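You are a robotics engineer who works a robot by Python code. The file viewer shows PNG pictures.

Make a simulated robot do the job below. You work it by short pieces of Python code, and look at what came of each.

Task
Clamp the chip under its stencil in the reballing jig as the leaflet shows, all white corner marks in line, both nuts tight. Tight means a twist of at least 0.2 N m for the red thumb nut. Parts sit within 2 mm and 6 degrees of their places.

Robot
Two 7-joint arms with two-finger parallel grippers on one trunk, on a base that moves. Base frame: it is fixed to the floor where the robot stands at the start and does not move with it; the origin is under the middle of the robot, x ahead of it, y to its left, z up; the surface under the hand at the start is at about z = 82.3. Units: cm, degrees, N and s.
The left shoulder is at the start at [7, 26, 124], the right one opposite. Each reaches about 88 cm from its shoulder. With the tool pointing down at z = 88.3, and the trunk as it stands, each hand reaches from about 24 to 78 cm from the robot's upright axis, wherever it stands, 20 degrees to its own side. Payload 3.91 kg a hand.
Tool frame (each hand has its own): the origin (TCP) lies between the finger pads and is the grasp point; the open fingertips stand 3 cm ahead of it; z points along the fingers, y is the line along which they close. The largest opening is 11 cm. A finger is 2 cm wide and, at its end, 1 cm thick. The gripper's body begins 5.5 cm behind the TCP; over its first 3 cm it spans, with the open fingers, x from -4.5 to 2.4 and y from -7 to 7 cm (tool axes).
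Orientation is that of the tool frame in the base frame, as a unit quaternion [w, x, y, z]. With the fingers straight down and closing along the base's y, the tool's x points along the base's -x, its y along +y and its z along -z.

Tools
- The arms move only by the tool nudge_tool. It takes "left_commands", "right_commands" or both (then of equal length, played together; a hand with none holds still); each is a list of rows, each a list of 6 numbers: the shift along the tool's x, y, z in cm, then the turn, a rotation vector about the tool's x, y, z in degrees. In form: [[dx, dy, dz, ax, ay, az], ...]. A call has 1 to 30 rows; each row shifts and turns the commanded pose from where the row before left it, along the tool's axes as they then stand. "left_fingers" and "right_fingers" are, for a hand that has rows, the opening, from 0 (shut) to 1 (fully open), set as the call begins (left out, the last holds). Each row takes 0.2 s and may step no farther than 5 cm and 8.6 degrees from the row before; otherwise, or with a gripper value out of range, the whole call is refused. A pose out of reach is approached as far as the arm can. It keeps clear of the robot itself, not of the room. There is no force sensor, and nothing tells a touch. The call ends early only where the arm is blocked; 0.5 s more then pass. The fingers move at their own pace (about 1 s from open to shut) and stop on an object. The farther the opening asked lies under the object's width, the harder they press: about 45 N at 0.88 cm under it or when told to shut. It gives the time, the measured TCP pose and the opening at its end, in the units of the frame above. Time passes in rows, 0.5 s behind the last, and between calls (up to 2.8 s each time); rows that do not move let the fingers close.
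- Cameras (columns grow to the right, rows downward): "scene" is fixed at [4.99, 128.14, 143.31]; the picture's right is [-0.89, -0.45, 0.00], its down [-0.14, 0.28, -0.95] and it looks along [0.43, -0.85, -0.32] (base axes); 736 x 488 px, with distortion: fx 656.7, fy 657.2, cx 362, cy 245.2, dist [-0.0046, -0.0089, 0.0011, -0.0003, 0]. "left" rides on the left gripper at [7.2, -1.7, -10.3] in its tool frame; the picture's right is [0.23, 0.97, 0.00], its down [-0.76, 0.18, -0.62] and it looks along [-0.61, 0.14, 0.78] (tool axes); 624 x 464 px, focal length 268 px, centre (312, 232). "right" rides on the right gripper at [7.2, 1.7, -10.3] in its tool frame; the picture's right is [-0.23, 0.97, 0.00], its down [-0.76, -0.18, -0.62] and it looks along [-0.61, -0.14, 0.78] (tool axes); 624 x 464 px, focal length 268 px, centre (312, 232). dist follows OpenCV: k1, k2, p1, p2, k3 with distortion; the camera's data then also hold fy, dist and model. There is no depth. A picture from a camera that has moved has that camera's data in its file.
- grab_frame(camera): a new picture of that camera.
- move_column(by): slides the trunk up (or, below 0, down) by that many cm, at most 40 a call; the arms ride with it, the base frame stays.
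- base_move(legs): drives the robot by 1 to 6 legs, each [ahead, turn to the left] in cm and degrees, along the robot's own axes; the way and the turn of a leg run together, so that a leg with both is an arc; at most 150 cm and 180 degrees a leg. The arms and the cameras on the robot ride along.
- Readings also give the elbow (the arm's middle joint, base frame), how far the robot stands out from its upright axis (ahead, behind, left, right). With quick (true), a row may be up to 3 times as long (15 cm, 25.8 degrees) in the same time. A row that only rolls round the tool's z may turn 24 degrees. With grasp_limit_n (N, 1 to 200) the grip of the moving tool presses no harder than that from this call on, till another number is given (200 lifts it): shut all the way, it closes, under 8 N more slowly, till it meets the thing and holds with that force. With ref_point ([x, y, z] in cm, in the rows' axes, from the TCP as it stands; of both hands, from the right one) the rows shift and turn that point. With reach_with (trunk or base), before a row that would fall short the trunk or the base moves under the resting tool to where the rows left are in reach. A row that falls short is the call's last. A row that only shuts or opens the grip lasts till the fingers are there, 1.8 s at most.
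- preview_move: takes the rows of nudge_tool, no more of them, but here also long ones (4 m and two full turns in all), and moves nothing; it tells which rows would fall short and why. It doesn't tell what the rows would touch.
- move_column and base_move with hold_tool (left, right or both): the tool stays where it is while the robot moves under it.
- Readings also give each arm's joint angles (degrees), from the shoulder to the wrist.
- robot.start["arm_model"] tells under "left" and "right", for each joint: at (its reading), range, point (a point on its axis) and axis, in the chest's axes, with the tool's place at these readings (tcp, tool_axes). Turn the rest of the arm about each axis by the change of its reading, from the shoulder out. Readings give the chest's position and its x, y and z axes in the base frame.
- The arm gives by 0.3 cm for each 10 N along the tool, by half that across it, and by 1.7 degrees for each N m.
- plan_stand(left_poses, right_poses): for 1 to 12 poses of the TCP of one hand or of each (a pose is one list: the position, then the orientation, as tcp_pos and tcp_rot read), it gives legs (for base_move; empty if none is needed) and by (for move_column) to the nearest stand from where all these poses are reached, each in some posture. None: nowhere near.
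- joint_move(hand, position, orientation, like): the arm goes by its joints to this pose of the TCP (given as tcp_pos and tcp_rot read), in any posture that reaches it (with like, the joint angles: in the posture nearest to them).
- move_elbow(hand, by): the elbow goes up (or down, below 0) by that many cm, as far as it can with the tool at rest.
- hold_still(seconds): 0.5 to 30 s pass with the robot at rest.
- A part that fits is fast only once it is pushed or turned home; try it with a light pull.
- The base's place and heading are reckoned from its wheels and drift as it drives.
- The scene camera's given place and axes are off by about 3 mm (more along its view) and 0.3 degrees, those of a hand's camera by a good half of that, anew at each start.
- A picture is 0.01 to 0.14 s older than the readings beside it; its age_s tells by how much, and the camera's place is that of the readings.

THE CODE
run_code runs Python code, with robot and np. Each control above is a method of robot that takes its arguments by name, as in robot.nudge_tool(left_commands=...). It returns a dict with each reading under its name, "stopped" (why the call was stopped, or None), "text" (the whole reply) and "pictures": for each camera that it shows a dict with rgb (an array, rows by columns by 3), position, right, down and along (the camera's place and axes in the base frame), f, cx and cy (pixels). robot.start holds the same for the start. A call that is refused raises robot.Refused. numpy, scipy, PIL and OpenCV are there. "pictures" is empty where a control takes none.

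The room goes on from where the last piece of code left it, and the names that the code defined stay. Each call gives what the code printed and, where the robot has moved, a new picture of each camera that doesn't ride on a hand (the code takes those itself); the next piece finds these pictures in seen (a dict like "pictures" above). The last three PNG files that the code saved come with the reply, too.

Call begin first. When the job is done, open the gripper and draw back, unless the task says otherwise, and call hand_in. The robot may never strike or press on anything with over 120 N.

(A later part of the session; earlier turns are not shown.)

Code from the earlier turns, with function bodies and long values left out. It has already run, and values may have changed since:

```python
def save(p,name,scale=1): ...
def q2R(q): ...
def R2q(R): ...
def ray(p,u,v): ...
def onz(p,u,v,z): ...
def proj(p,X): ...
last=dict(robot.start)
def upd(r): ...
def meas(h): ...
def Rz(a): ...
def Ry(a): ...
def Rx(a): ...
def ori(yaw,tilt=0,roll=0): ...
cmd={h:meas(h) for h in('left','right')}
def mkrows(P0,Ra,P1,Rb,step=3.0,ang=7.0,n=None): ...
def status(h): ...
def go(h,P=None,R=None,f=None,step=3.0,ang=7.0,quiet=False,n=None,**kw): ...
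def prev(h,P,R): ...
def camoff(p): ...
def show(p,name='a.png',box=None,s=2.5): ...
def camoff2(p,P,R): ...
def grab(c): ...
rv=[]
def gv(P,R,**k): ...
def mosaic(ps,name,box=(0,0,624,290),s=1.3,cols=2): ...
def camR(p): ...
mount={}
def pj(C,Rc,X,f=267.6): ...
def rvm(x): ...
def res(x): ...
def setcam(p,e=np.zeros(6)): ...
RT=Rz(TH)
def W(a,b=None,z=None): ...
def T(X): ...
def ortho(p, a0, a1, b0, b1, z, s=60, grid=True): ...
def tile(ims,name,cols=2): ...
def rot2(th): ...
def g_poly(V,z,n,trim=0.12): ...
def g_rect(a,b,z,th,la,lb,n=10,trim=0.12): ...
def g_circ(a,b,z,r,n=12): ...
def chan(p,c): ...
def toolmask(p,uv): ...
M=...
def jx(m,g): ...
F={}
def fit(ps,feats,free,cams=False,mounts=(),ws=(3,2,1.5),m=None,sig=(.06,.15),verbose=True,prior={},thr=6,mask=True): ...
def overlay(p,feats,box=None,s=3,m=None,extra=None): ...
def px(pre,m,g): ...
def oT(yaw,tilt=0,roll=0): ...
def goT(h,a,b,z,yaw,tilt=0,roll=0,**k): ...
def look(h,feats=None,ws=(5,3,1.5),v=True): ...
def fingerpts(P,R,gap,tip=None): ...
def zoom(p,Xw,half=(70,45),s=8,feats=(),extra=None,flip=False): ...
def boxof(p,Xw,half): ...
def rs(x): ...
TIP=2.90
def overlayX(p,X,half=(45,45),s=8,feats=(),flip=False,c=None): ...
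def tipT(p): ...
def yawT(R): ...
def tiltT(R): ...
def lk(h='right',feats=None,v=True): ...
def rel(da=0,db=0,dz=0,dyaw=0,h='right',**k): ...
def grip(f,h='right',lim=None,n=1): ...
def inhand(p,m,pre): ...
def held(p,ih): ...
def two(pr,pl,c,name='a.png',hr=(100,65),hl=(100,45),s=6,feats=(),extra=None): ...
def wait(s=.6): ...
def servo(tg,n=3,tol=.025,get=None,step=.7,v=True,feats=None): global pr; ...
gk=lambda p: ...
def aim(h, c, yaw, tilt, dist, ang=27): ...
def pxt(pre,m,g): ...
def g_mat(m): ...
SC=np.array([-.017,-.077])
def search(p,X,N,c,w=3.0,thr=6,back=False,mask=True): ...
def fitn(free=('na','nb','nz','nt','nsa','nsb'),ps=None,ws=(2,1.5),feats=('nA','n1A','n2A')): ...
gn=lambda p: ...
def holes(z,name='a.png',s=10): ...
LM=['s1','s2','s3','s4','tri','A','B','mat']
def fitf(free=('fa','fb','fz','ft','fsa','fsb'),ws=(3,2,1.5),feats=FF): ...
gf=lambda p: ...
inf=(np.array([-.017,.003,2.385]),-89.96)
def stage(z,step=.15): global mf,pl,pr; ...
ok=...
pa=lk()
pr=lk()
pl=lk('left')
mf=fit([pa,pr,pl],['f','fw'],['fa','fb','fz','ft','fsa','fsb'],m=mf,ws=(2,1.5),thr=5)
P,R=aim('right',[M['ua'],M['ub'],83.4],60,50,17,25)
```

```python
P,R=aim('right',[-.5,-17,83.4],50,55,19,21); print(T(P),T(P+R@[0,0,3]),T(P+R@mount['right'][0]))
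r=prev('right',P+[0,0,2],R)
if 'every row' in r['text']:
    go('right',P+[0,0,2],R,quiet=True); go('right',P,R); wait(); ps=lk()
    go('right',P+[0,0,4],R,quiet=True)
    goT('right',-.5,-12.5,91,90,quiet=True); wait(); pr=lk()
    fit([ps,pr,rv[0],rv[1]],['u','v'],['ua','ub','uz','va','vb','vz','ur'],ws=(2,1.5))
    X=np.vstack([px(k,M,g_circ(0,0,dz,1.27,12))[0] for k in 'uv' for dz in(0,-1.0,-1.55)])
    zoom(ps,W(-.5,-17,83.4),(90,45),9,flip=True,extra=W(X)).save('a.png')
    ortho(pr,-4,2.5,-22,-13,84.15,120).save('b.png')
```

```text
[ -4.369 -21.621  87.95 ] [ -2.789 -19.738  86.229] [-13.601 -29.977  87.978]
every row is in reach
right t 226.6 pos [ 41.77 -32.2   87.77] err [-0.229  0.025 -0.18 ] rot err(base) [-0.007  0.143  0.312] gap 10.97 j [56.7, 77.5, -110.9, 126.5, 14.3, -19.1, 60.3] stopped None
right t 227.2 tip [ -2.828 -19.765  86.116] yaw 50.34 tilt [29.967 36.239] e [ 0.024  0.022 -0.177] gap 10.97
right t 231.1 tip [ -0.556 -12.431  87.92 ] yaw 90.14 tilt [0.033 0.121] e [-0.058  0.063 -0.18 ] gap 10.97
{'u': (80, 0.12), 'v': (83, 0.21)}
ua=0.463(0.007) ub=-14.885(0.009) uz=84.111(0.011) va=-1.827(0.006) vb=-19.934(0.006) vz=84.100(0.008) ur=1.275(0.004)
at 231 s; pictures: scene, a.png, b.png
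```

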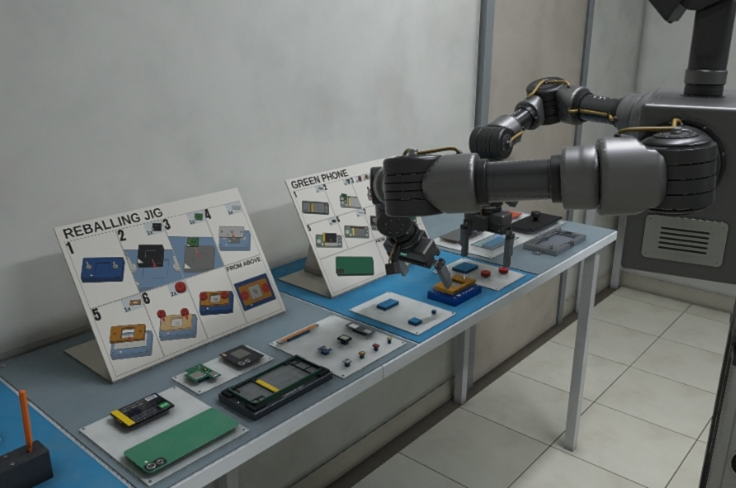

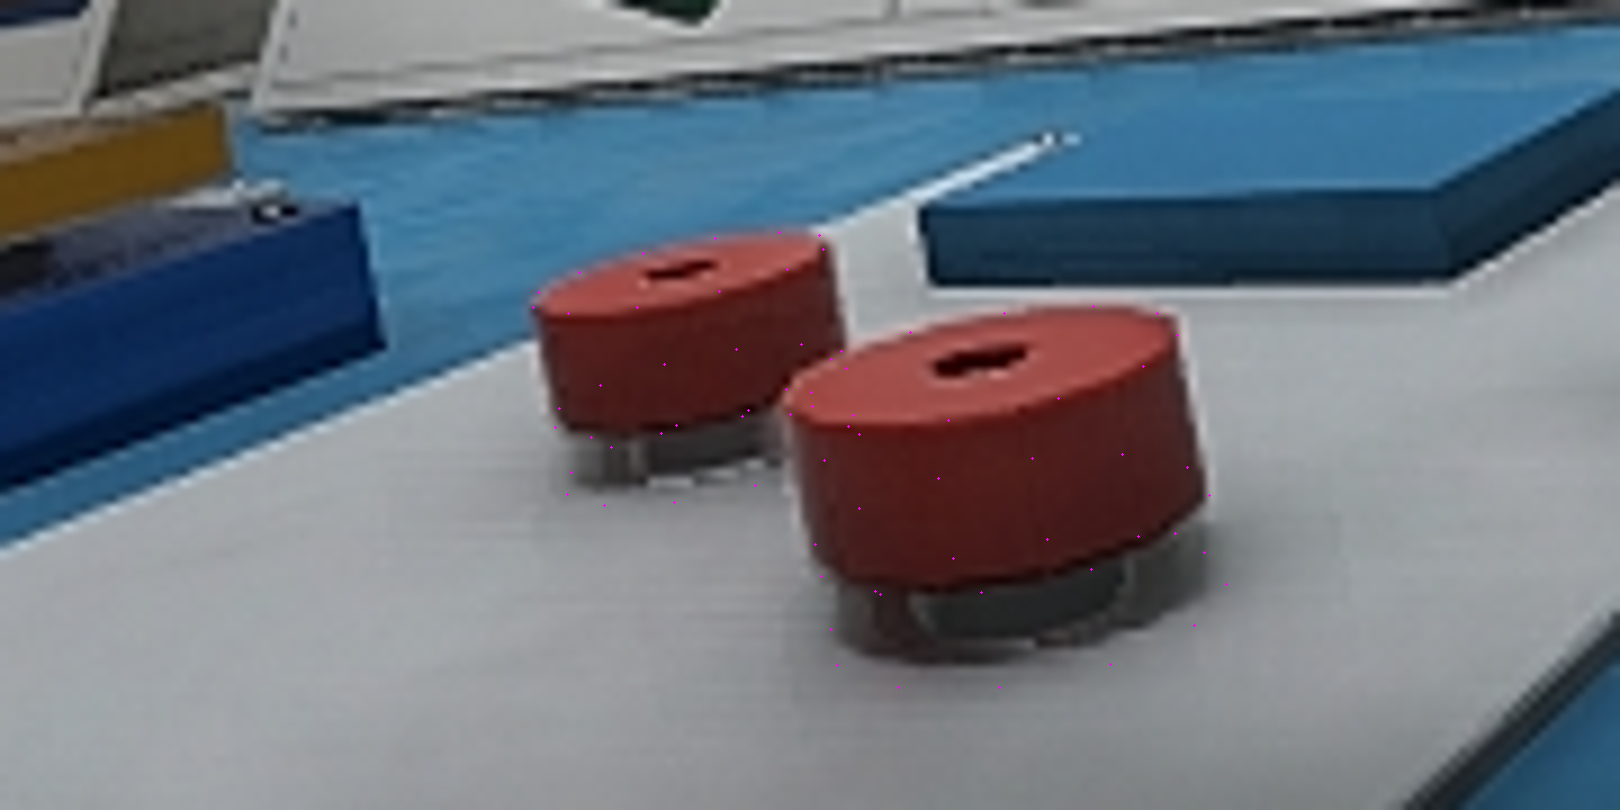

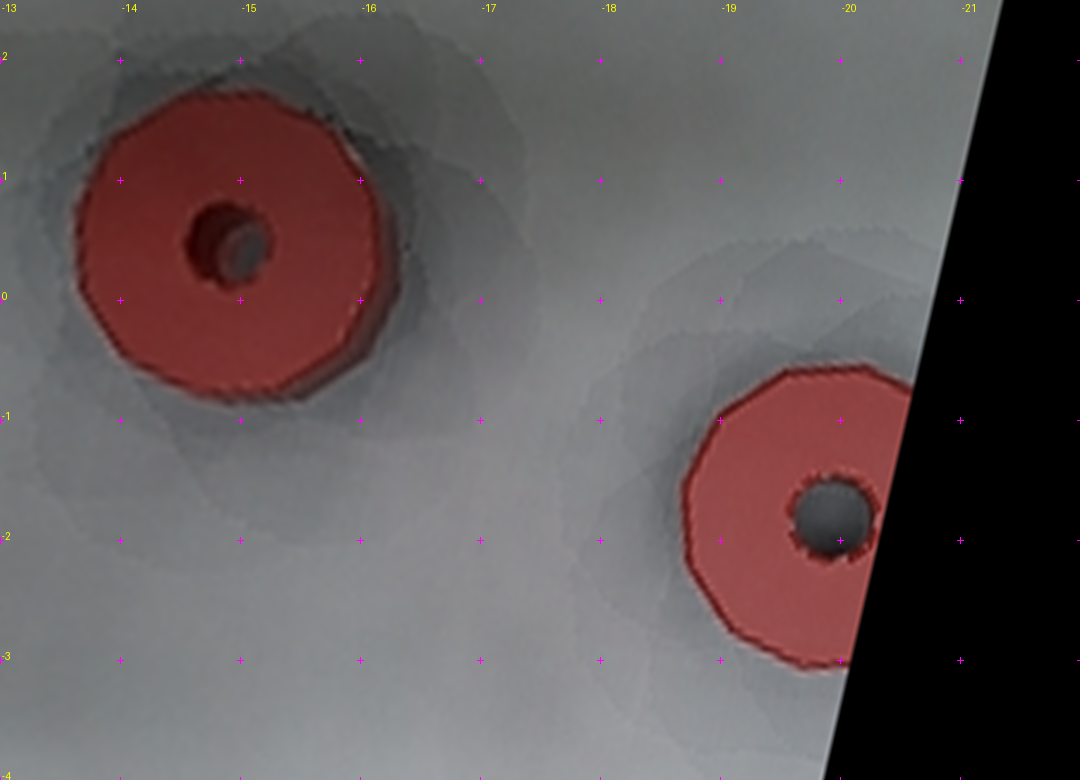

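```python
def picknut(k):
    global pr,pl
    goT('right',M[k+'a']+.05,M[k+'b']-.05,88.2,93,quiet=True,f=3.8/11,step=2); wait(); pr=lk()
    servo([M[k+'a'],M[k+'b'],83.3],1,step=.7)
    for i in range(6):
        d=np.array([M[k+'a'],M[k+'b'],83.3])-tipT(pr)
        if abs(d[0])<.07 and abs(d[1])<.025 and abs(d[2])<.08: break
        rel(*(d*.6)); wait(); pr=lk()
    grip(0,lim=15); wait(); pr=lk()
    rel(0,0,1.5,step=.5); wait(); pr=lk(); pl=lk('left')
F['uh']=(lambda m: px('u',m,g_circ(0,0,0,m['uh'],16)),'RED',0)
def g_12(m):
    t=np.radians(15+30*np.arange(12)); R=m['uaf']/2/np.cos(np.radians(15))
    return pxt('u',m,g_poly(np.c_[np.cos(t),np.sin(t)]*R,0,3,.22))
M.update(uaf=2.51,ut=3,usa=0,usb=0)
F['u12']=(g_12,'RED',1)
F['uh']=(lambda m: pxt('u',m,g_circ(0,0,0,m['uh'],16)),'-L',0)
goT('left',1.5,-1,92.5,-90,35,quiet=True)
picknut('u')
iu=(np.array([0,0,2.1]),-90)
def fitu(ps=None,free=('ua','ub','uz'),ws=(3,2,1.5),v=True):
    X,t=held(pr,iu); m=dict(M); m.update(ua=X[0],ub=X[1],uz=X[2],ut=t)
    if v: print('pred',X,t)
    return fit(ps or [pr,pl],['u12','uh'],list(free),m=m,ws=ws,thr=5,verbose=v)
mu=fitu(free=('ua','ub','uz','usa','usb')); print(inhand(pr,mu,'u'))
two(pr,pl,tipT(pr),hr=(65,50),hl=(65,35),s=9,extra=W(np.vstack([F[k][0](mu)[0] for k in('u12','uh')])))
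```

```text
right t 234.2 tip [  0.433 -14.89   85.08 ] yaw 93.06 tilt [-0.145  0.097] e [-0.073  0.04  -0.22 ] gap 8.89
right t 236.5 tip [  0.529 -14.891  83.339] yaw 93.01 tilt [0.067 0.091] e [-0.017  0.034 -0.181] gap 5.57
grip right gap 2.54 t 239.1 None
right t 239.7 tip [  0.537 -14.9    83.346] yaw 93.03 tilt [0.03  0.118] e [-0.007  0.023 -0.174] gap 2.54
right t 241.4 tip [  0.477 -14.811  84.896] yaw 93.03 tilt [0.009 0.152] e [-0.067  0.111 -0.125] gap 2.54
left t 241.4 tip [ 1.347 -2.649 90.347] yaw -89.76 tilt [  0.238 -32.79 ] e [-0.165  0.011  0.225] gap 11.03
pred [  0.477 -14.813  85.696] 3.0344769260482423
{'u12': (27, 0.24), 'uh': (29, 0.3)}
ua=0.475(0.013) ub=-14.845(0.016) uz=85.692(0.014) usa=-0.034(0.030) usb=-0.015(0.018)
(array([0.031, 0.003, 2.103]), np.float64(-90.0))
at 241 s; pictures: scene, a.png
```

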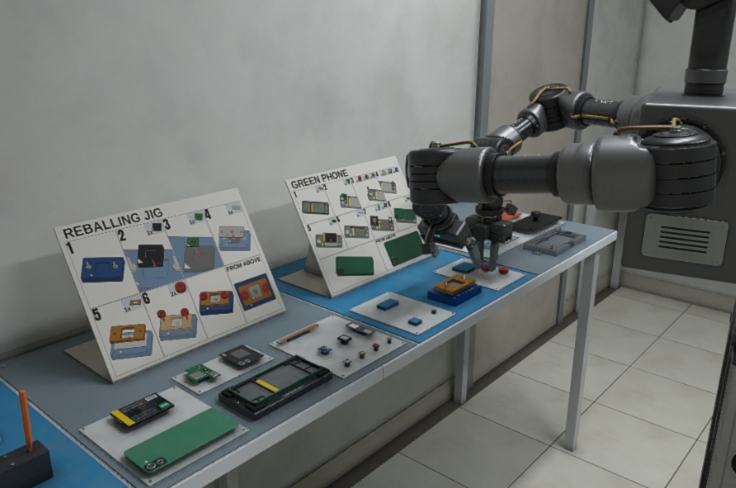

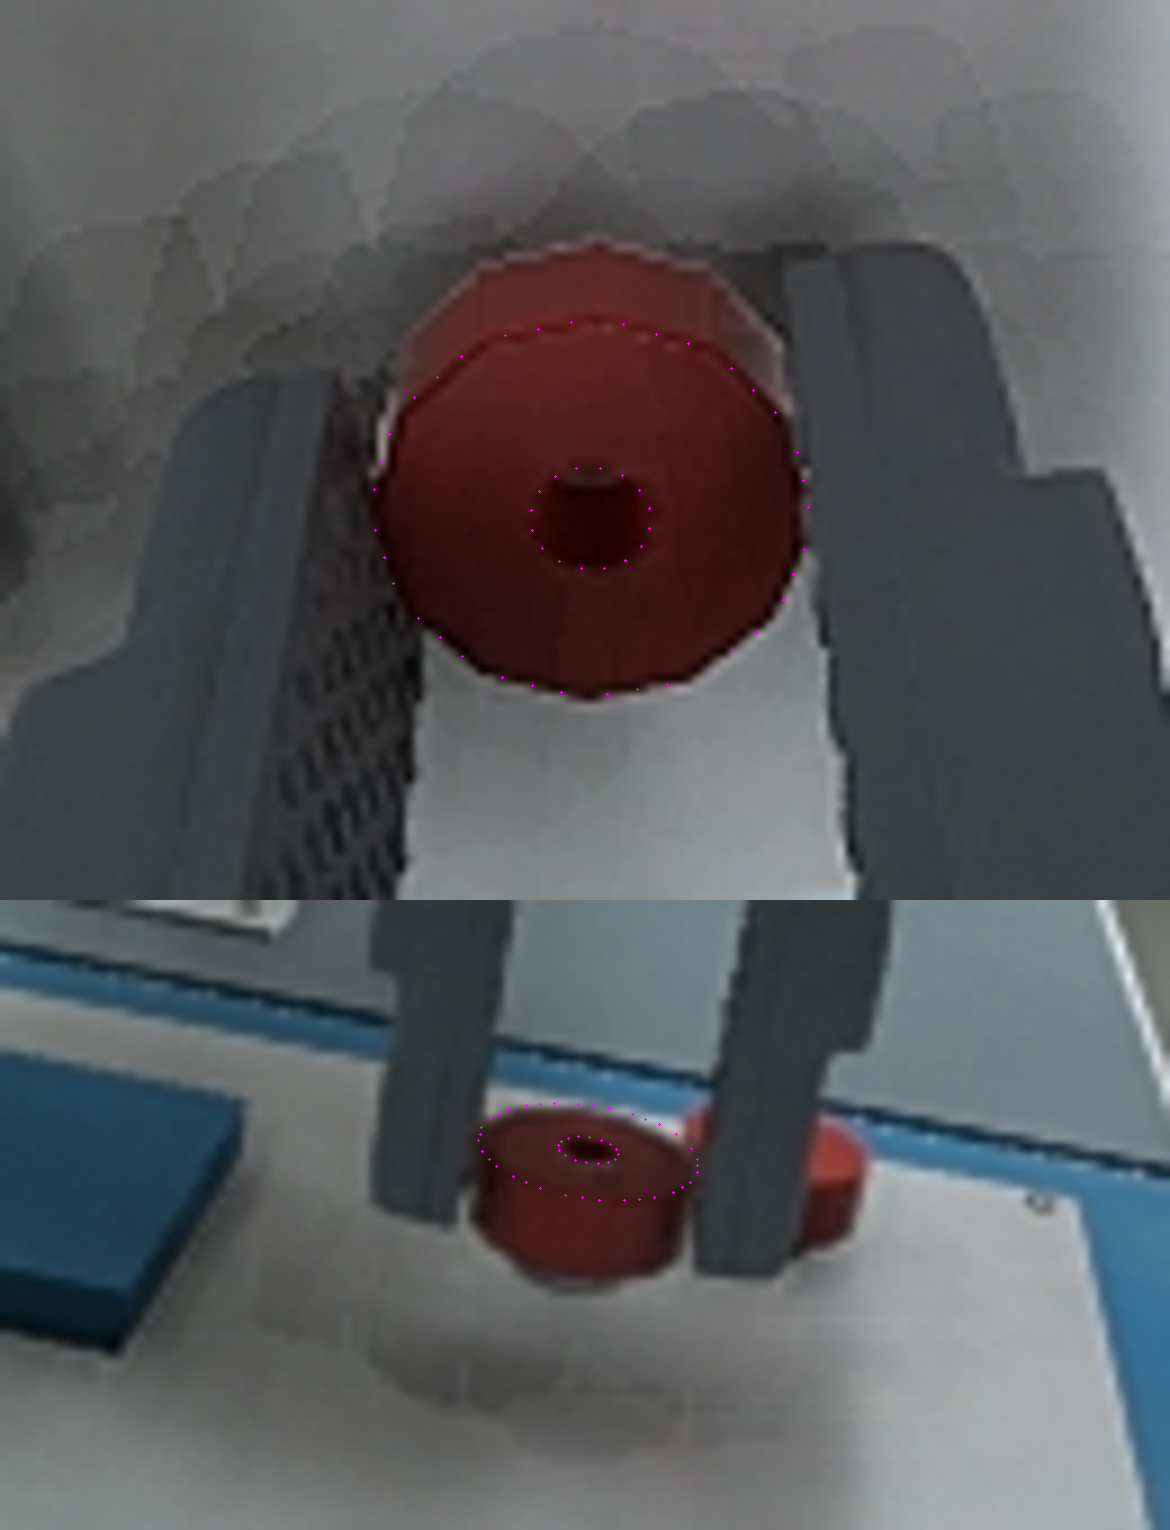

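```python
iu=(np.array([0.02,0,2.11]),-90)
S2=np.array([-.007,-3.885]); S1=np.array([-.024,3.736])
goT('left',3.5,10,92.5,-90,35,quiet=True); goT('left',3.5,10,89.5,-90,45,quiet=True)
rel(0,0,4.2,step=1.5)
goT('right',S2[0],S2[1],92,93,quiet=True,step=2)
def rollrows(dyaw,dz=0,rate=20):
    n=int(np.ceil(abs(dyaw)/rate)); return [[0,0,-dz/n,0,0,-dyaw/n]]*n
def roll(dyaw,dz=0,rate=20,h='right',**kw):
    if dz!=0: rate=min(rate,8.5)
    rows=rollrows(dyaw,dz,rate)
    for i in range(0,len(rows),30):
        part=rows[i:i+30]; r=upd(robot.nudge_tool(**{h+'_commands':part},**kw))
        if r['stopped']: print('STOPPED',r['text']); cmd[h]=meas(h); return r
        P,R=cmd[h]; s=np.sum(part,0); cmd[h]=(P+R[:,2]*s[2],R@Rz(s[5]))
    return r
print(last['right_joint angles'])
print(robot.preview_move(right_commands=rollrows(240))['text'])
```

```text
[95.8, 21.1, -110.7, 102.1, -70.7, 1.4, 91.6]
every row is in reach
at 247 s; pictures: scene
```

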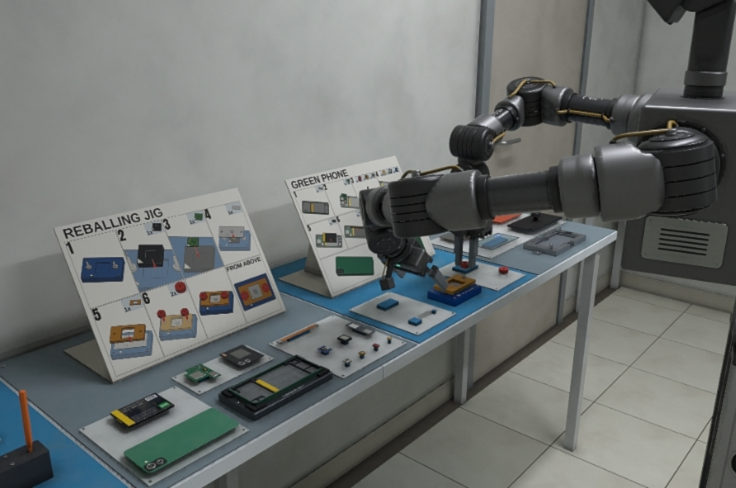

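```python
gu=lambda p: held(p,iu)[0]
wait(); pr=lk(); print(gu(pr))
for i in range(4):
    roll(60); wait(); pr=lk(); print(gu(pr),last['right_joint angles'])
pl=lk('left')
tile([overlay(pr,LM,s=2.2),overlay(pl,LM,s=2.2)],'a.png',1)
```

```text
right t 247.1 tip [-0.227 -3.849 88.896] yaw 93.01 tilt [-0.068  0.183] e [-0.217  0.027 -0.204] gap 2.54
[-0.225 -3.871 89.685]
right t 248.8 tip [-0.177 -3.815 88.906] yaw 153.04 tilt [0.088 0.275] e [-0.175  0.056 -0.195] gap 2.54
[-0.161 -3.828 89.696] [98.6, 20.2, -116.1, 102.9, -65.4, 2.6, 32.8]
right t 250.5 tip [-0.114 -3.837 88.89 ] yaw -146.99 tilt [ 0.038 -0.105] e [-0.109  0.053 -0.21 ] gap 2.54
[-0.098 -3.825 89.68 ] [102.9, 17.8, -123.8, 103.4, -58.3, 5.3, -25.2]
right t 252.1 tip [-0.188 -3.891 88.882] yaw -86.96 tilt [ 0.111 -0.16 ] e [-0.186  0.002 -0.218] gap 2.54
[-0.19  -3.869 89.672] [104.7, 16.5, -127.4, 103.8, -54.9, 6.3, -84.0]
right t 253.8 tip [-0.122 -3.912 88.896] yaw -26.86 tilt [0.095 0.06 ] e [-0.12  -0.03  -0.204] gap 2.54
[-0.142 -3.904 89.686] [104.6, 16.6, -127.3, 103.7, -54.9, 6.3, -144.4]
left t 253.8 tip [ 3.324  8.005 87.651] yaw -89.86 tilt [  0.222 -40.463] e [-0.187  0.053  0.204] gap 11.03
at 254 s; pictures: scene, a.png
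```

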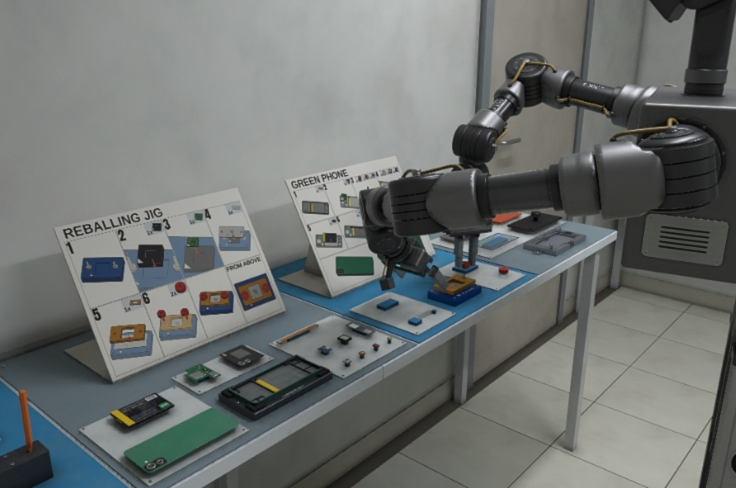

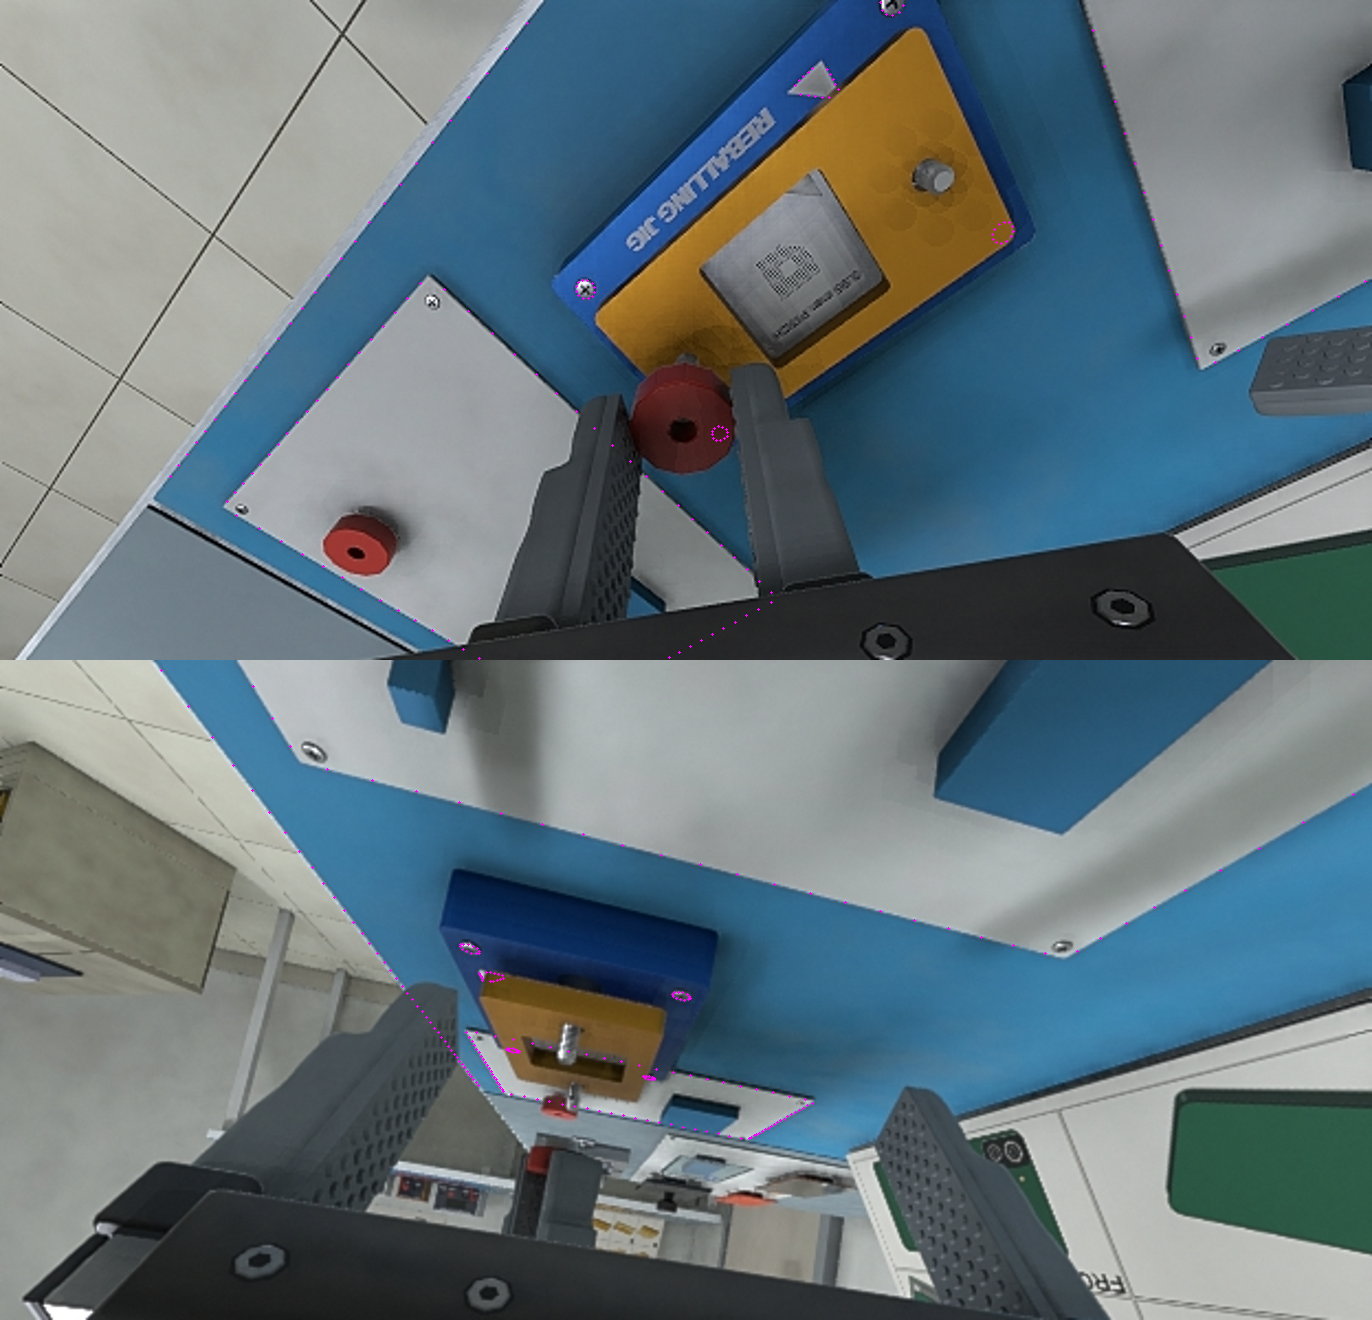

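```python
def center(S,z,tol=.03,n=6):
    global pr
    for i in range(n):
        X=gu(pr); d=S-X[:2]
        if np.abs(d).max()<tol and abs(z-X[2])<.08: break
        g=1 if i==0 else .6
        rel(d[0]*g,d[1]*g,(z-X[2])*g,step=.5); wait(); pr=lk(v=False); print(gu(pr),pr['e'][:3]@RT)
center(S2,88.45)
for i in range(5):
    z0=gu(pr)[2]; rel(0,0,-.14); wait(); pr=lk(v=False); X=gu(pr); print('down',X,pr['e'][:3]@RT)
    if pr['e'][2]>-.08: break
pl=lk('left'); mu=fitu()
two(pr,pl,[0,-3.9,87.3],hr=(65,50),hl=(65,35),s=9)
```

```text
[ 0.023 -3.817 88.468] [-0.091  0.038 -0.186]
[-0.029 -3.887 88.454] [-0.124  0.009 -0.189]
down [-0.01  -3.881 88.325] [-0.106  0.016 -0.178]
down [ 0.008 -3.877 88.2  ] [-0.089  0.02  -0.163]
down [ 0.03  -3.873 88.078] [-0.066  0.023 -0.145]
down [-0.046 -3.868 87.871] [-0.141  0.029 -0.212]
down [-0.031 -3.864 87.747] [-0.126  0.032 -0.196]
left t 261.9 tip [ 3.332  8.001 87.651] yaw -89.86 tilt [  0.213 -40.462] e [-0.179  0.049  0.204] gap 11.03
pred [-0.031 -3.864 87.747] -116.88267373351832
{'u12': (14, 0.02), 'uh': (14, 0.19)}
ua=-0.050(0.013) ub=-3.858(0.015) uz=87.772(0.018)
at 262 s; pictures: scene, a.png
```

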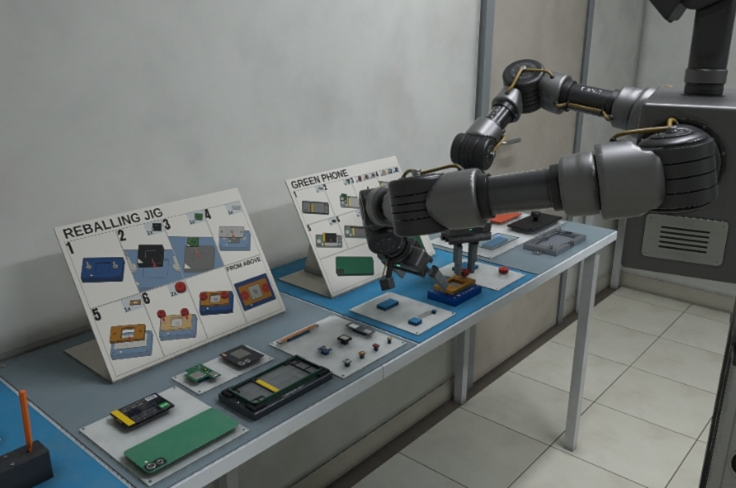

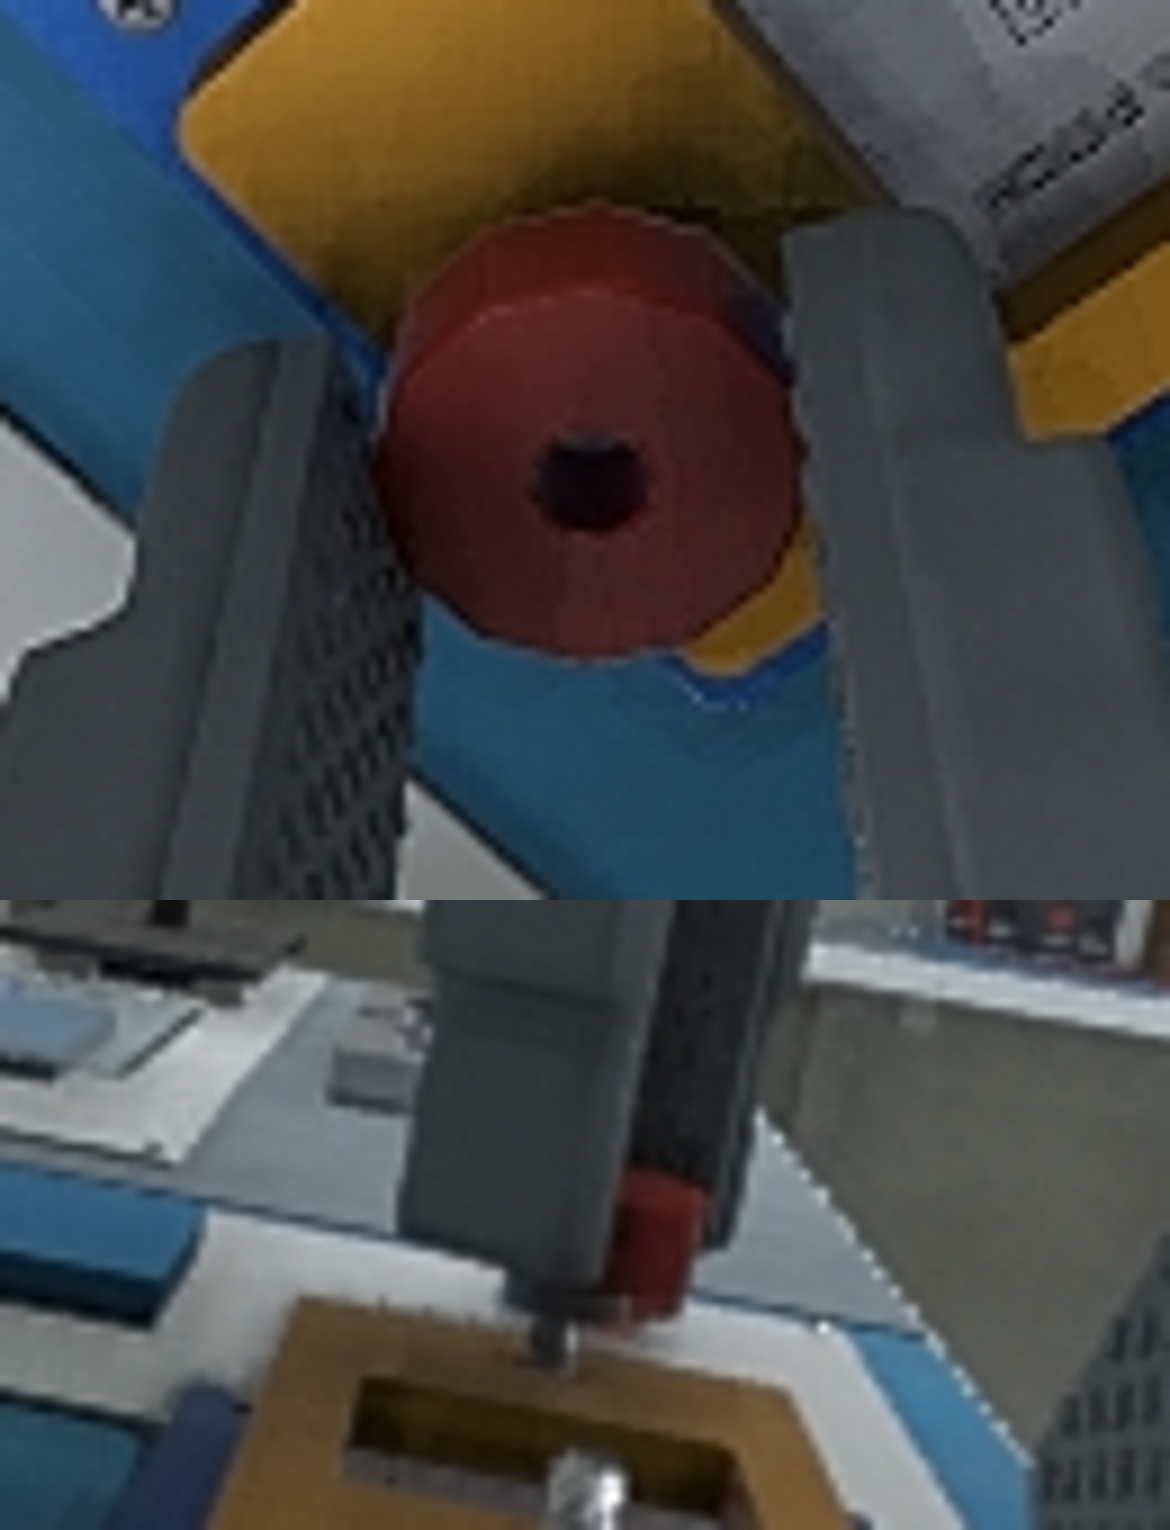

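```python
for i in range(6):
    rel(0,0,-.12); wait(); pr=lk(v=False); X=gu(pr); print('down',X,pr['e'][:3]@RT)
    if pr['e'][2]>-.08: break
pl=lk('left'); mu=fitu()
two(pr,pl,[0,-3.9,87.0],hr=(65,50),hl=(65,35),s=9)
```

```text
down [ 0.001 -3.862 87.625] [-0.095  0.034 -0.198]
down [ 0.003 -3.861 87.631] [-0.092  0.035 -0.072]
left t 264.0 tip [ 3.332  8.002 87.653] yaw -89.86 tilt [  0.21  -40.466] e [-0.178  0.05   0.206] gap 11.03
pred [ 0.003 -3.861 87.631] -116.88998502891764
{'u12': (14, 0.12), 'uh': (15, 0.25)}
ua=0.002(0.014) ub=-3.865(0.015) uz=87.628(0.019)
at 264 s; pictures: scene, a.png
```

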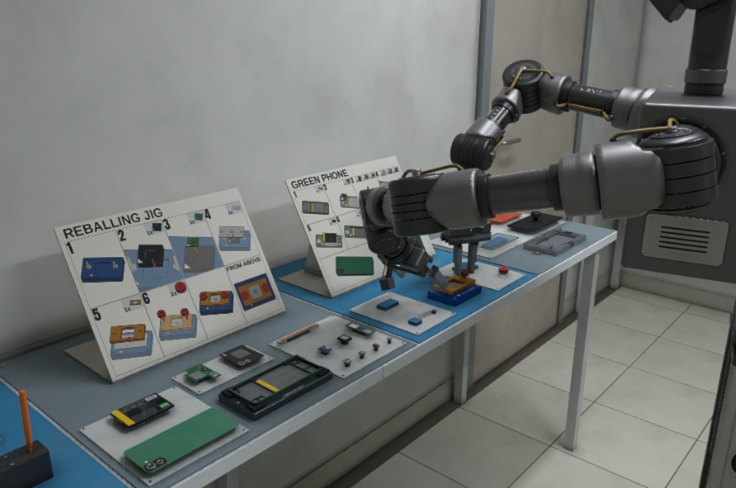

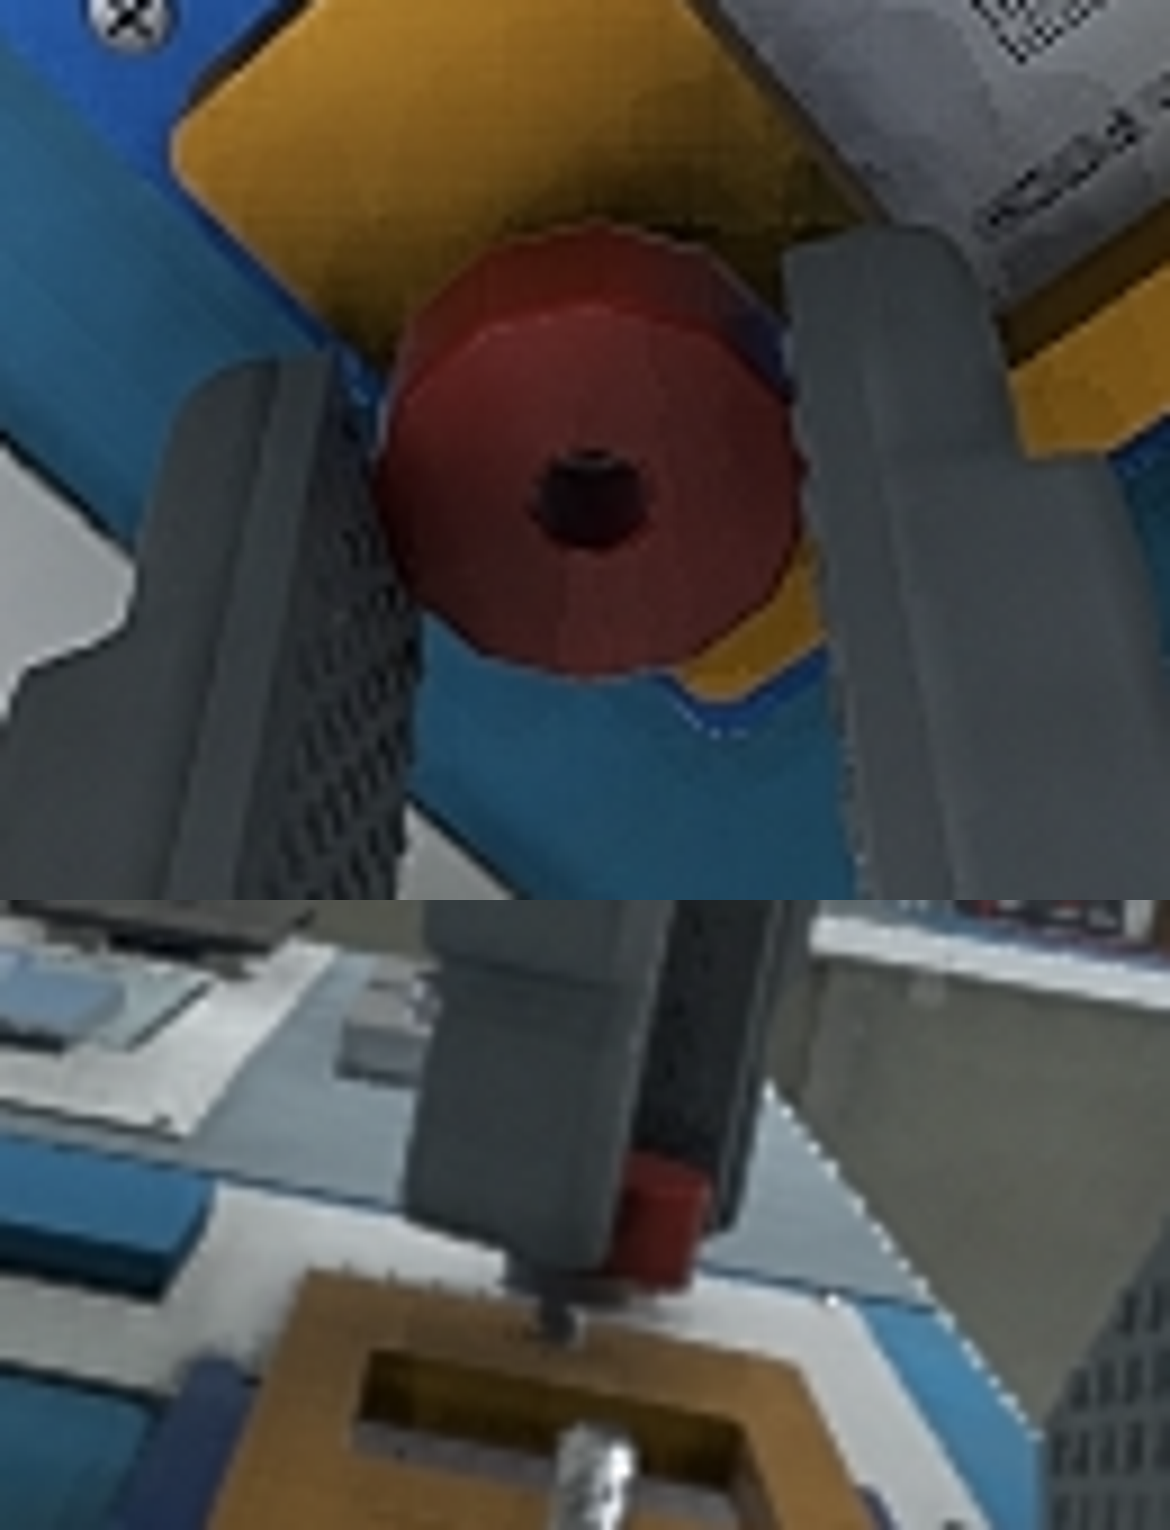

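```python
def nutstate(p,S,z):
    # nut seen in the right camera: place, and turn of its 12-gon relative to the hand
    best=None
    m=dict(M); m.update(ua=S[0],ub=S[1],uz=z)
    I=p['rgb'].astype(float); ch=I[...,0]-I[...,1]*1.0
    t=np.radians(np.arange(0,360,2.)); 
    X,N=g_circ(S[0],S[1],z,1.27,180)
    idx,uv,n=search(p,X,N,'ABS',2.5,3,1,False)
    pts=np.array([T(p['C']+(d:=p['Rc']@[(u-312)/267.6,(v-232)/267.6,1])*(z-p['C'][2])/d[2]) for u,v in uv])
    ang=np.arctan2(pts[:,1]-S[1],pts[:,0]-S[0]); r=np.hypot(pts[:,0]-S[0],pts[:,1]-S[1])
    cam=T(p['C']); ca=np.arctan2(S[1]-cam[1],S[0]-cam[0]); k=np.abs((ang-ca+np.pi)%(2*np.pi)-np.pi)<np.radians(62)
    ang,r=ang[k],r[k]
    A=np.c_[np.ones(len(r)),np.cos(ang),np.sin(ang),np.cos(12*ang),np.sin(12*ang)]
    c=np.linalg.lstsq(A,r,rcond=None)[0]
    flat=(np.degrees(np.arctan2(-c[4],-c[3]))/12)%30
    return flat,(flat-yawT(p['Rt'])+15)%30-15,np.hypot(c[3],c[4])
def rep(S):
    X=gu(pr); fl,relang,amp=nutstate(pr,S,X[2])
    print('t %.0f yaw %.1f nut top'%(last['t'],yawT(pr['Rt'])%360),X,'e',pr['e'][:3]@RT,'eyaw %.2f'%pr['e'][5],'flat %.1f rel %.1f amp %.3f'%(fl,relang,amp),'gap',pr['gap'],'j7',last['right_joint angles'][6])
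rep(S2)
for i in range(6):
    roll(-50,rate=12.5); wait(); pr=lk(v=False); rep(S2)
    if pr['e'][2]<-.13: rel(0,0,-.08)
pl=lk('left')
two(pr,pl,[0,-3.9,87.0],hr=(65,50),hl=(65,35),s=9)
```

```text
t 264 yaw 333.1 nut top [ 0.003 -3.861 87.631] e [-0.092  0.035 -0.072] eyaw 0.11 flat 4.5 rel 1.4 amp 0.015 gap 2.54 j7 -145.4
t 266 yaw 283.0 nut top [-0.02  -3.882 87.522] e [-0.136  0.009 -0.181] eyaw -0.03 flat 13.3 rel 0.3 amp 0.015 gap 2.54 j7 -97.4
t 268 yaw 233.2 nut top [ 0.017 -3.873 87.495] e [-0.109  0.017 -0.128] eyaw 0.19 flat 24.6 rel 1.4 amp 0.015 gap 2.54 j7 -49.6
t 270 yaw 183.2 nut top [-0.009 -3.868 87.471] e [-0.143  0.047 -0.152] eyaw 0.19 flat 12.6 rel 9.4 amp 0.015 gap 2.54 j7 -1.2
t 272 yaw 133.1 nut top [-0.009 -3.872 87.444] e [-0.131  0.055 -0.099] eyaw 0.06 flat 13.8 rel 0.8 amp 0.016 gap 2.54 j7 50.4
t 274 yaw 82.9 nut top [-0.003 -3.888 87.447] e [-0.112  0.037 -0.096] eyaw -0.10 flat 22.3 rel -0.6 amp 0.019 gap 2.5 j7 99.8
t 276 yaw 33.2 nut top [-0.004 -3.889 87.416] e [-0.098  0.03  -0.127] eyaw 0.22 flat 3.0 rel -0.2 amp 0.043 gap 2.5 j7 149.6
left t 276.2 tip [ 3.325  8.001 87.668] yaw -89.87 tilt [  0.219 -40.482] e [-0.186  0.05   0.22 ] gap 11.03
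at 276 s; pictures: scene, a.png
```

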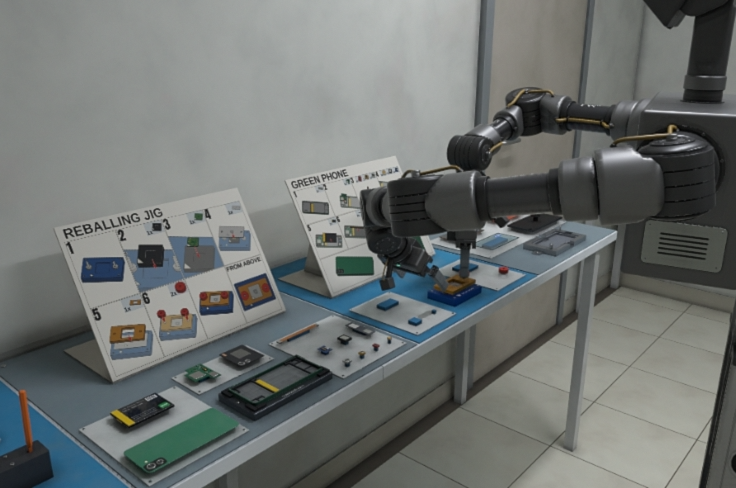

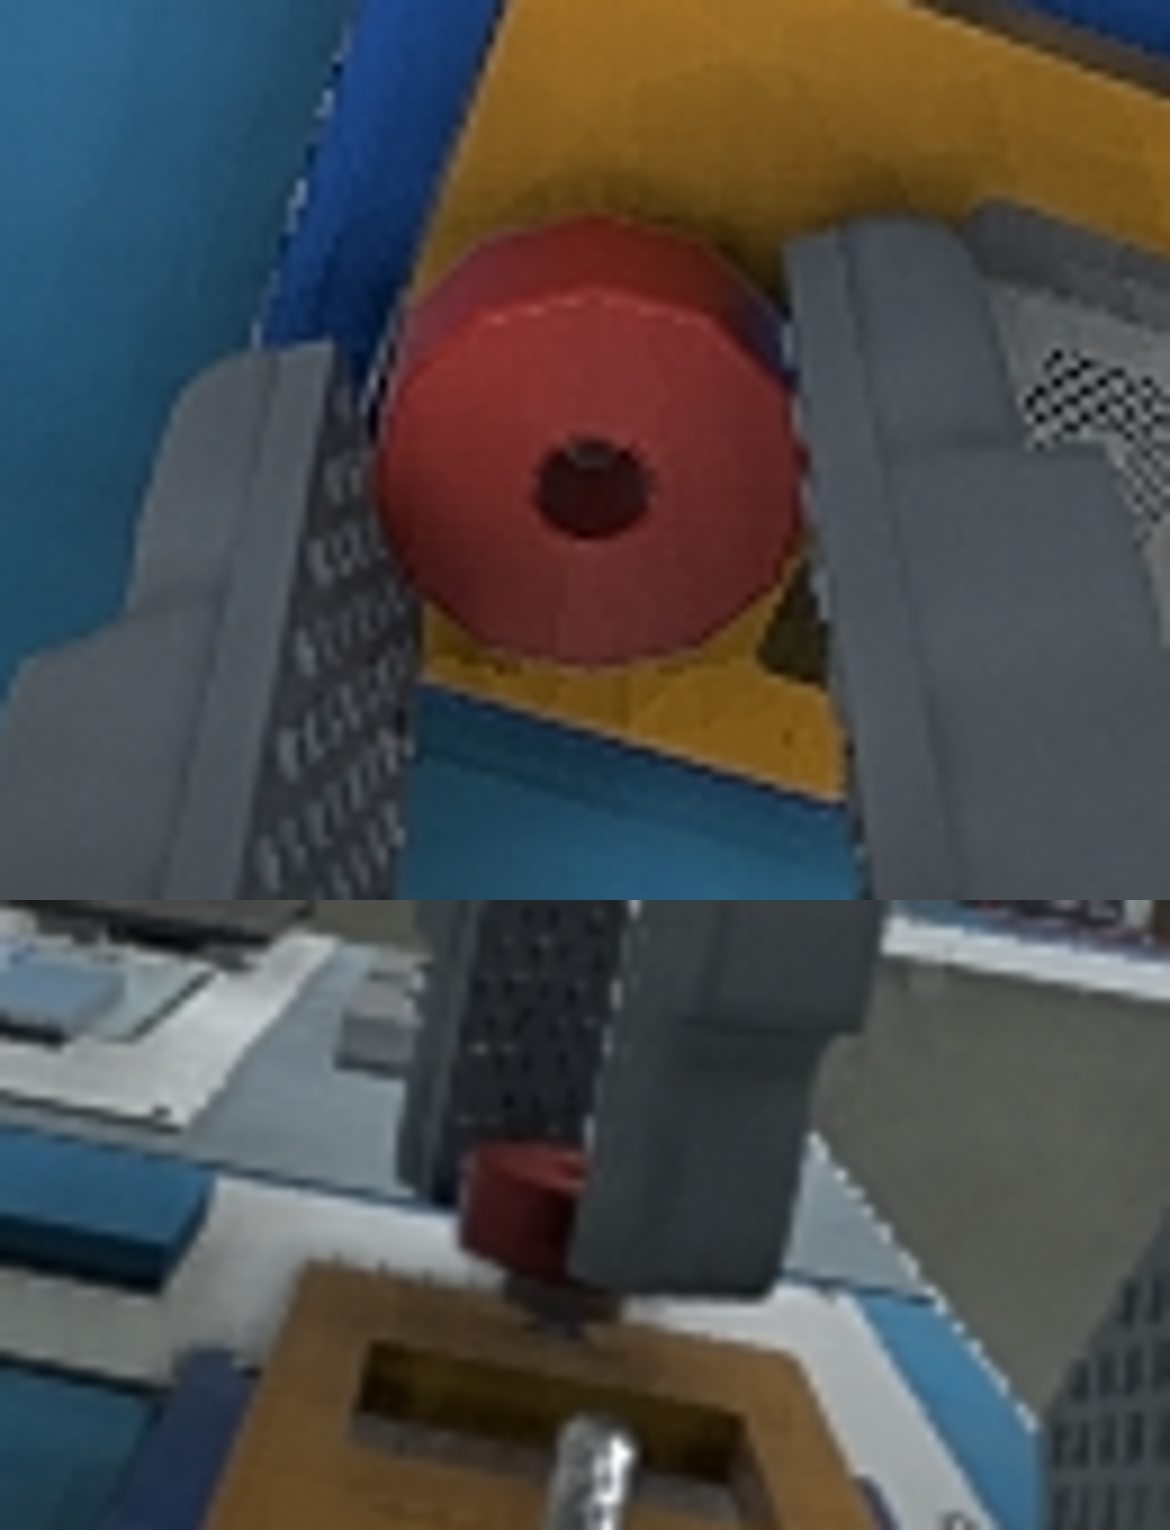

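```python
def nutz(p,S,z0,pl_=None):
    m=dict(M); m.update(ua=S[0],ub=S[1],uz=z0)
    F['uc']=(lambda m: g_circ(m['ua'],m['ub'],m['uz'],1.27,48),'ABS',1)
    m=fit([p]+([pl_] if pl_ is not None else []),['uc','uh'],['uz'],m=m,ws=(2.5,1.5),thr=4,verbose=False)
    return m['uz']
def regrip(S,ztop,back=300,lim=15):
    global pr,iu
    grip(3.5/11,lim=15); wait(.5)
    roll(back); wait(); pr=lk(v=False)
    ztop=nutz(pr,S,ztop)
    for i in range(3):
        d=np.r_[S,ztop-.8]-tipT(pr)
        if np.abs(d[:2]).max()<.04 and abs(d[2])<.07: break
        rel(*(d*.7)); wait(); pr=lk(v=False)
    fl=nutstate(pr,S,ztop); e_free=pr['e'].copy()
    grip(0,lim=lim); wait(); pr=lk(v=False)
    z=nutz(pr,S,ztop); iu=(pr['Rt'].T@(W(S[0],S[1],z)-pr['P']),-90)
    print('regrip: top %.3f %.3f'%(ztop,z),'in hand',iu[0],'flat',fl,'e free',e_free)
    return z
def stroke(S,angles,dzper=0.12/300):
    global pr
    for a in angles:
        roll(-a,dz=-a*dzper,rate=8.4); wait(); pr=lk(v=False); rep(S)
        X=gu(pr); relang=nutstate(pr,S,X[2])[1]
        if pr['e'][5]>.4 or pr['gap']>2.57: print('resistance'); return False
    return True
z=regrip(S2,87.416)
stroke(S2,[50]*6)
print(nutz(pr,S2,gu(pr)[2]))
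```

```text
grip right gap 3.54 t 276.8 None
grip right gap 2.42 t 283.9 None
regrip: top 87.368 87.372 in hand [0.051 0.002 2.075] flat (np.float64(3.9077340382764088), np.float64(0.7679630529575903), np.float64(0.023010465769953272)) e free [-0.123  0.085 -0.068  0.154 -0.323  0.139]
t 287 yaw 283.3 nut top [-0.039 -3.799 87.389] e [-0.183  0.112 -0.068] eyaw 0.26 flat 19.6 rel 6.4 amp 0.020 gap 2.37 j7 -97.0
t 289 yaw 233.1 nut top [ 0.039 -3.815 87.358] e [-0.144  0.112 -0.08 ] eyaw 0.13 flat 29.7 rel 6.6 amp 0.016 gap 2.37 j7 -48.4
t 291 yaw 183.0 nut top [ 0.062 -3.866 87.338] e [-0.135  0.104 -0.08 ] eyaw 0.02 flat 10.5 rel 7.5 amp 0.019 gap 2.37 j7 0.3
t 293 yaw 132.9 nut top [ 0.04  -3.93  87.319] e [-0.144  0.065 -0.079] eyaw -0.08 flat 20.0 rel 7.1 amp 0.017 gap 2.37 j7 49.9
t 295 yaw 83.1 nut top [-0.009 -3.956 87.318] e [-0.15   0.051 -0.059] eyaw 0.11 flat 28.7 rel 5.6 amp 0.017 gap 2.37 j7 99.3
t 298 yaw 33.1 nut top [-0.064 -3.928 87.29 ] e [-0.171  0.057 -0.067] eyaw 0.08 flat 8.0 rel 4.9 amp 0.025 gap 2.37 j7 149.9
87.29849422366807
at 298 s; pictures: scene
```

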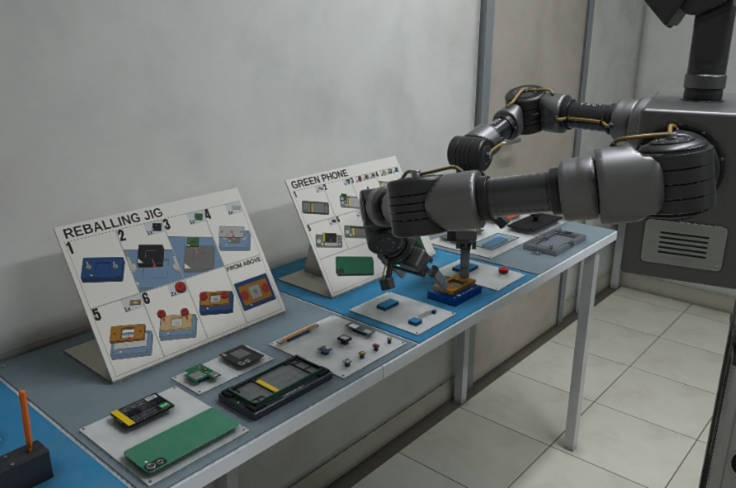

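```python
def rep(S):
    z=nutz(pr,S,tipT(pr)[2]+TIP-iu[0][2]); fl,relang,amp=nutstate(pr,S,z)
    print('t %.0f yaw %.1f tip'%(last['t'],yawT(pr['Rt'])%360),tipT(pr),'top %.3f'%z,'e',pr['e'][:3]@RT,'eyaw %.2f'%pr['e'][5],'flat %.1f rel %.1f amp %.3f'%(fl,relang,amp),'gap',pr['gap'],'j7',last['right_joint angles'][6])
    return z,fl,relang
def stroke(S,angles,dzper=0.1/300):
    global pr
    for a in angles:
        roll(-a,dz=-a*dzper,rate=8.4); wait(); pr=lk(v=False); rep(S)
        if pr['e'][5]>.4: print('resistance'); return False
    return True
z=regrip(S2,87.29)
stroke(S2,[50]*6)
pl=lk('left')
two(pr,pl,[0,-3.9,86.7],hr=(65,50),hl=(65,35),s=9)
```

```text
grip right gap 3.48 t 298.2 None
grip right gap 2.51 t 307.0 None
regrip: top 87.289 87.284 in hand [0.011 0.001 2.147] flat (np.float64(9.035046849292122), np.float64(5.910318532335822), np.float64(0.008675698147689072)) e free [-0.079  0.113  0.009  0.099 -0.267  0.124]
t 310 yaw 283.4 tip [-0.019 -3.876 86.548] top 87.290 e [-0.167  0.036  0.   ] eyaw 0.40 flat 19.6 rel 6.2 amp 0.016 gap 2.51 j7 -96.9
t 312 yaw 233.2 tip [ 0.01  -3.872 86.523] top 87.257 e [-0.133  0.054 -0.007] eyaw 0.16 flat 29.2 rel 6.1 amp 0.022 gap 2.5 j7 -48.4
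t 314 yaw 183.2 tip [-0.005 -3.873 86.508] top 87.292 e [-0.135  0.05  -0.006] eyaw 0.19 flat 10.5 rel 7.3 amp 0.015 gap 2.5 j7 0.0
t 317 yaw 133.5 tip [-0.005 -3.882 86.511] top 87.265 e [-0.133  0.021  0.013] eyaw 0.51 flat 18.8 rel 5.2 amp 0.016 gap 2.49 j7 49.3
resistance
left t 317.2 tip [ 3.333  7.999 87.649] yaw -89.86 tilt [  0.218 -40.466] e [-0.178  0.047  0.202] gap 11.03
at 317 s; pictures: scene, a.png
```

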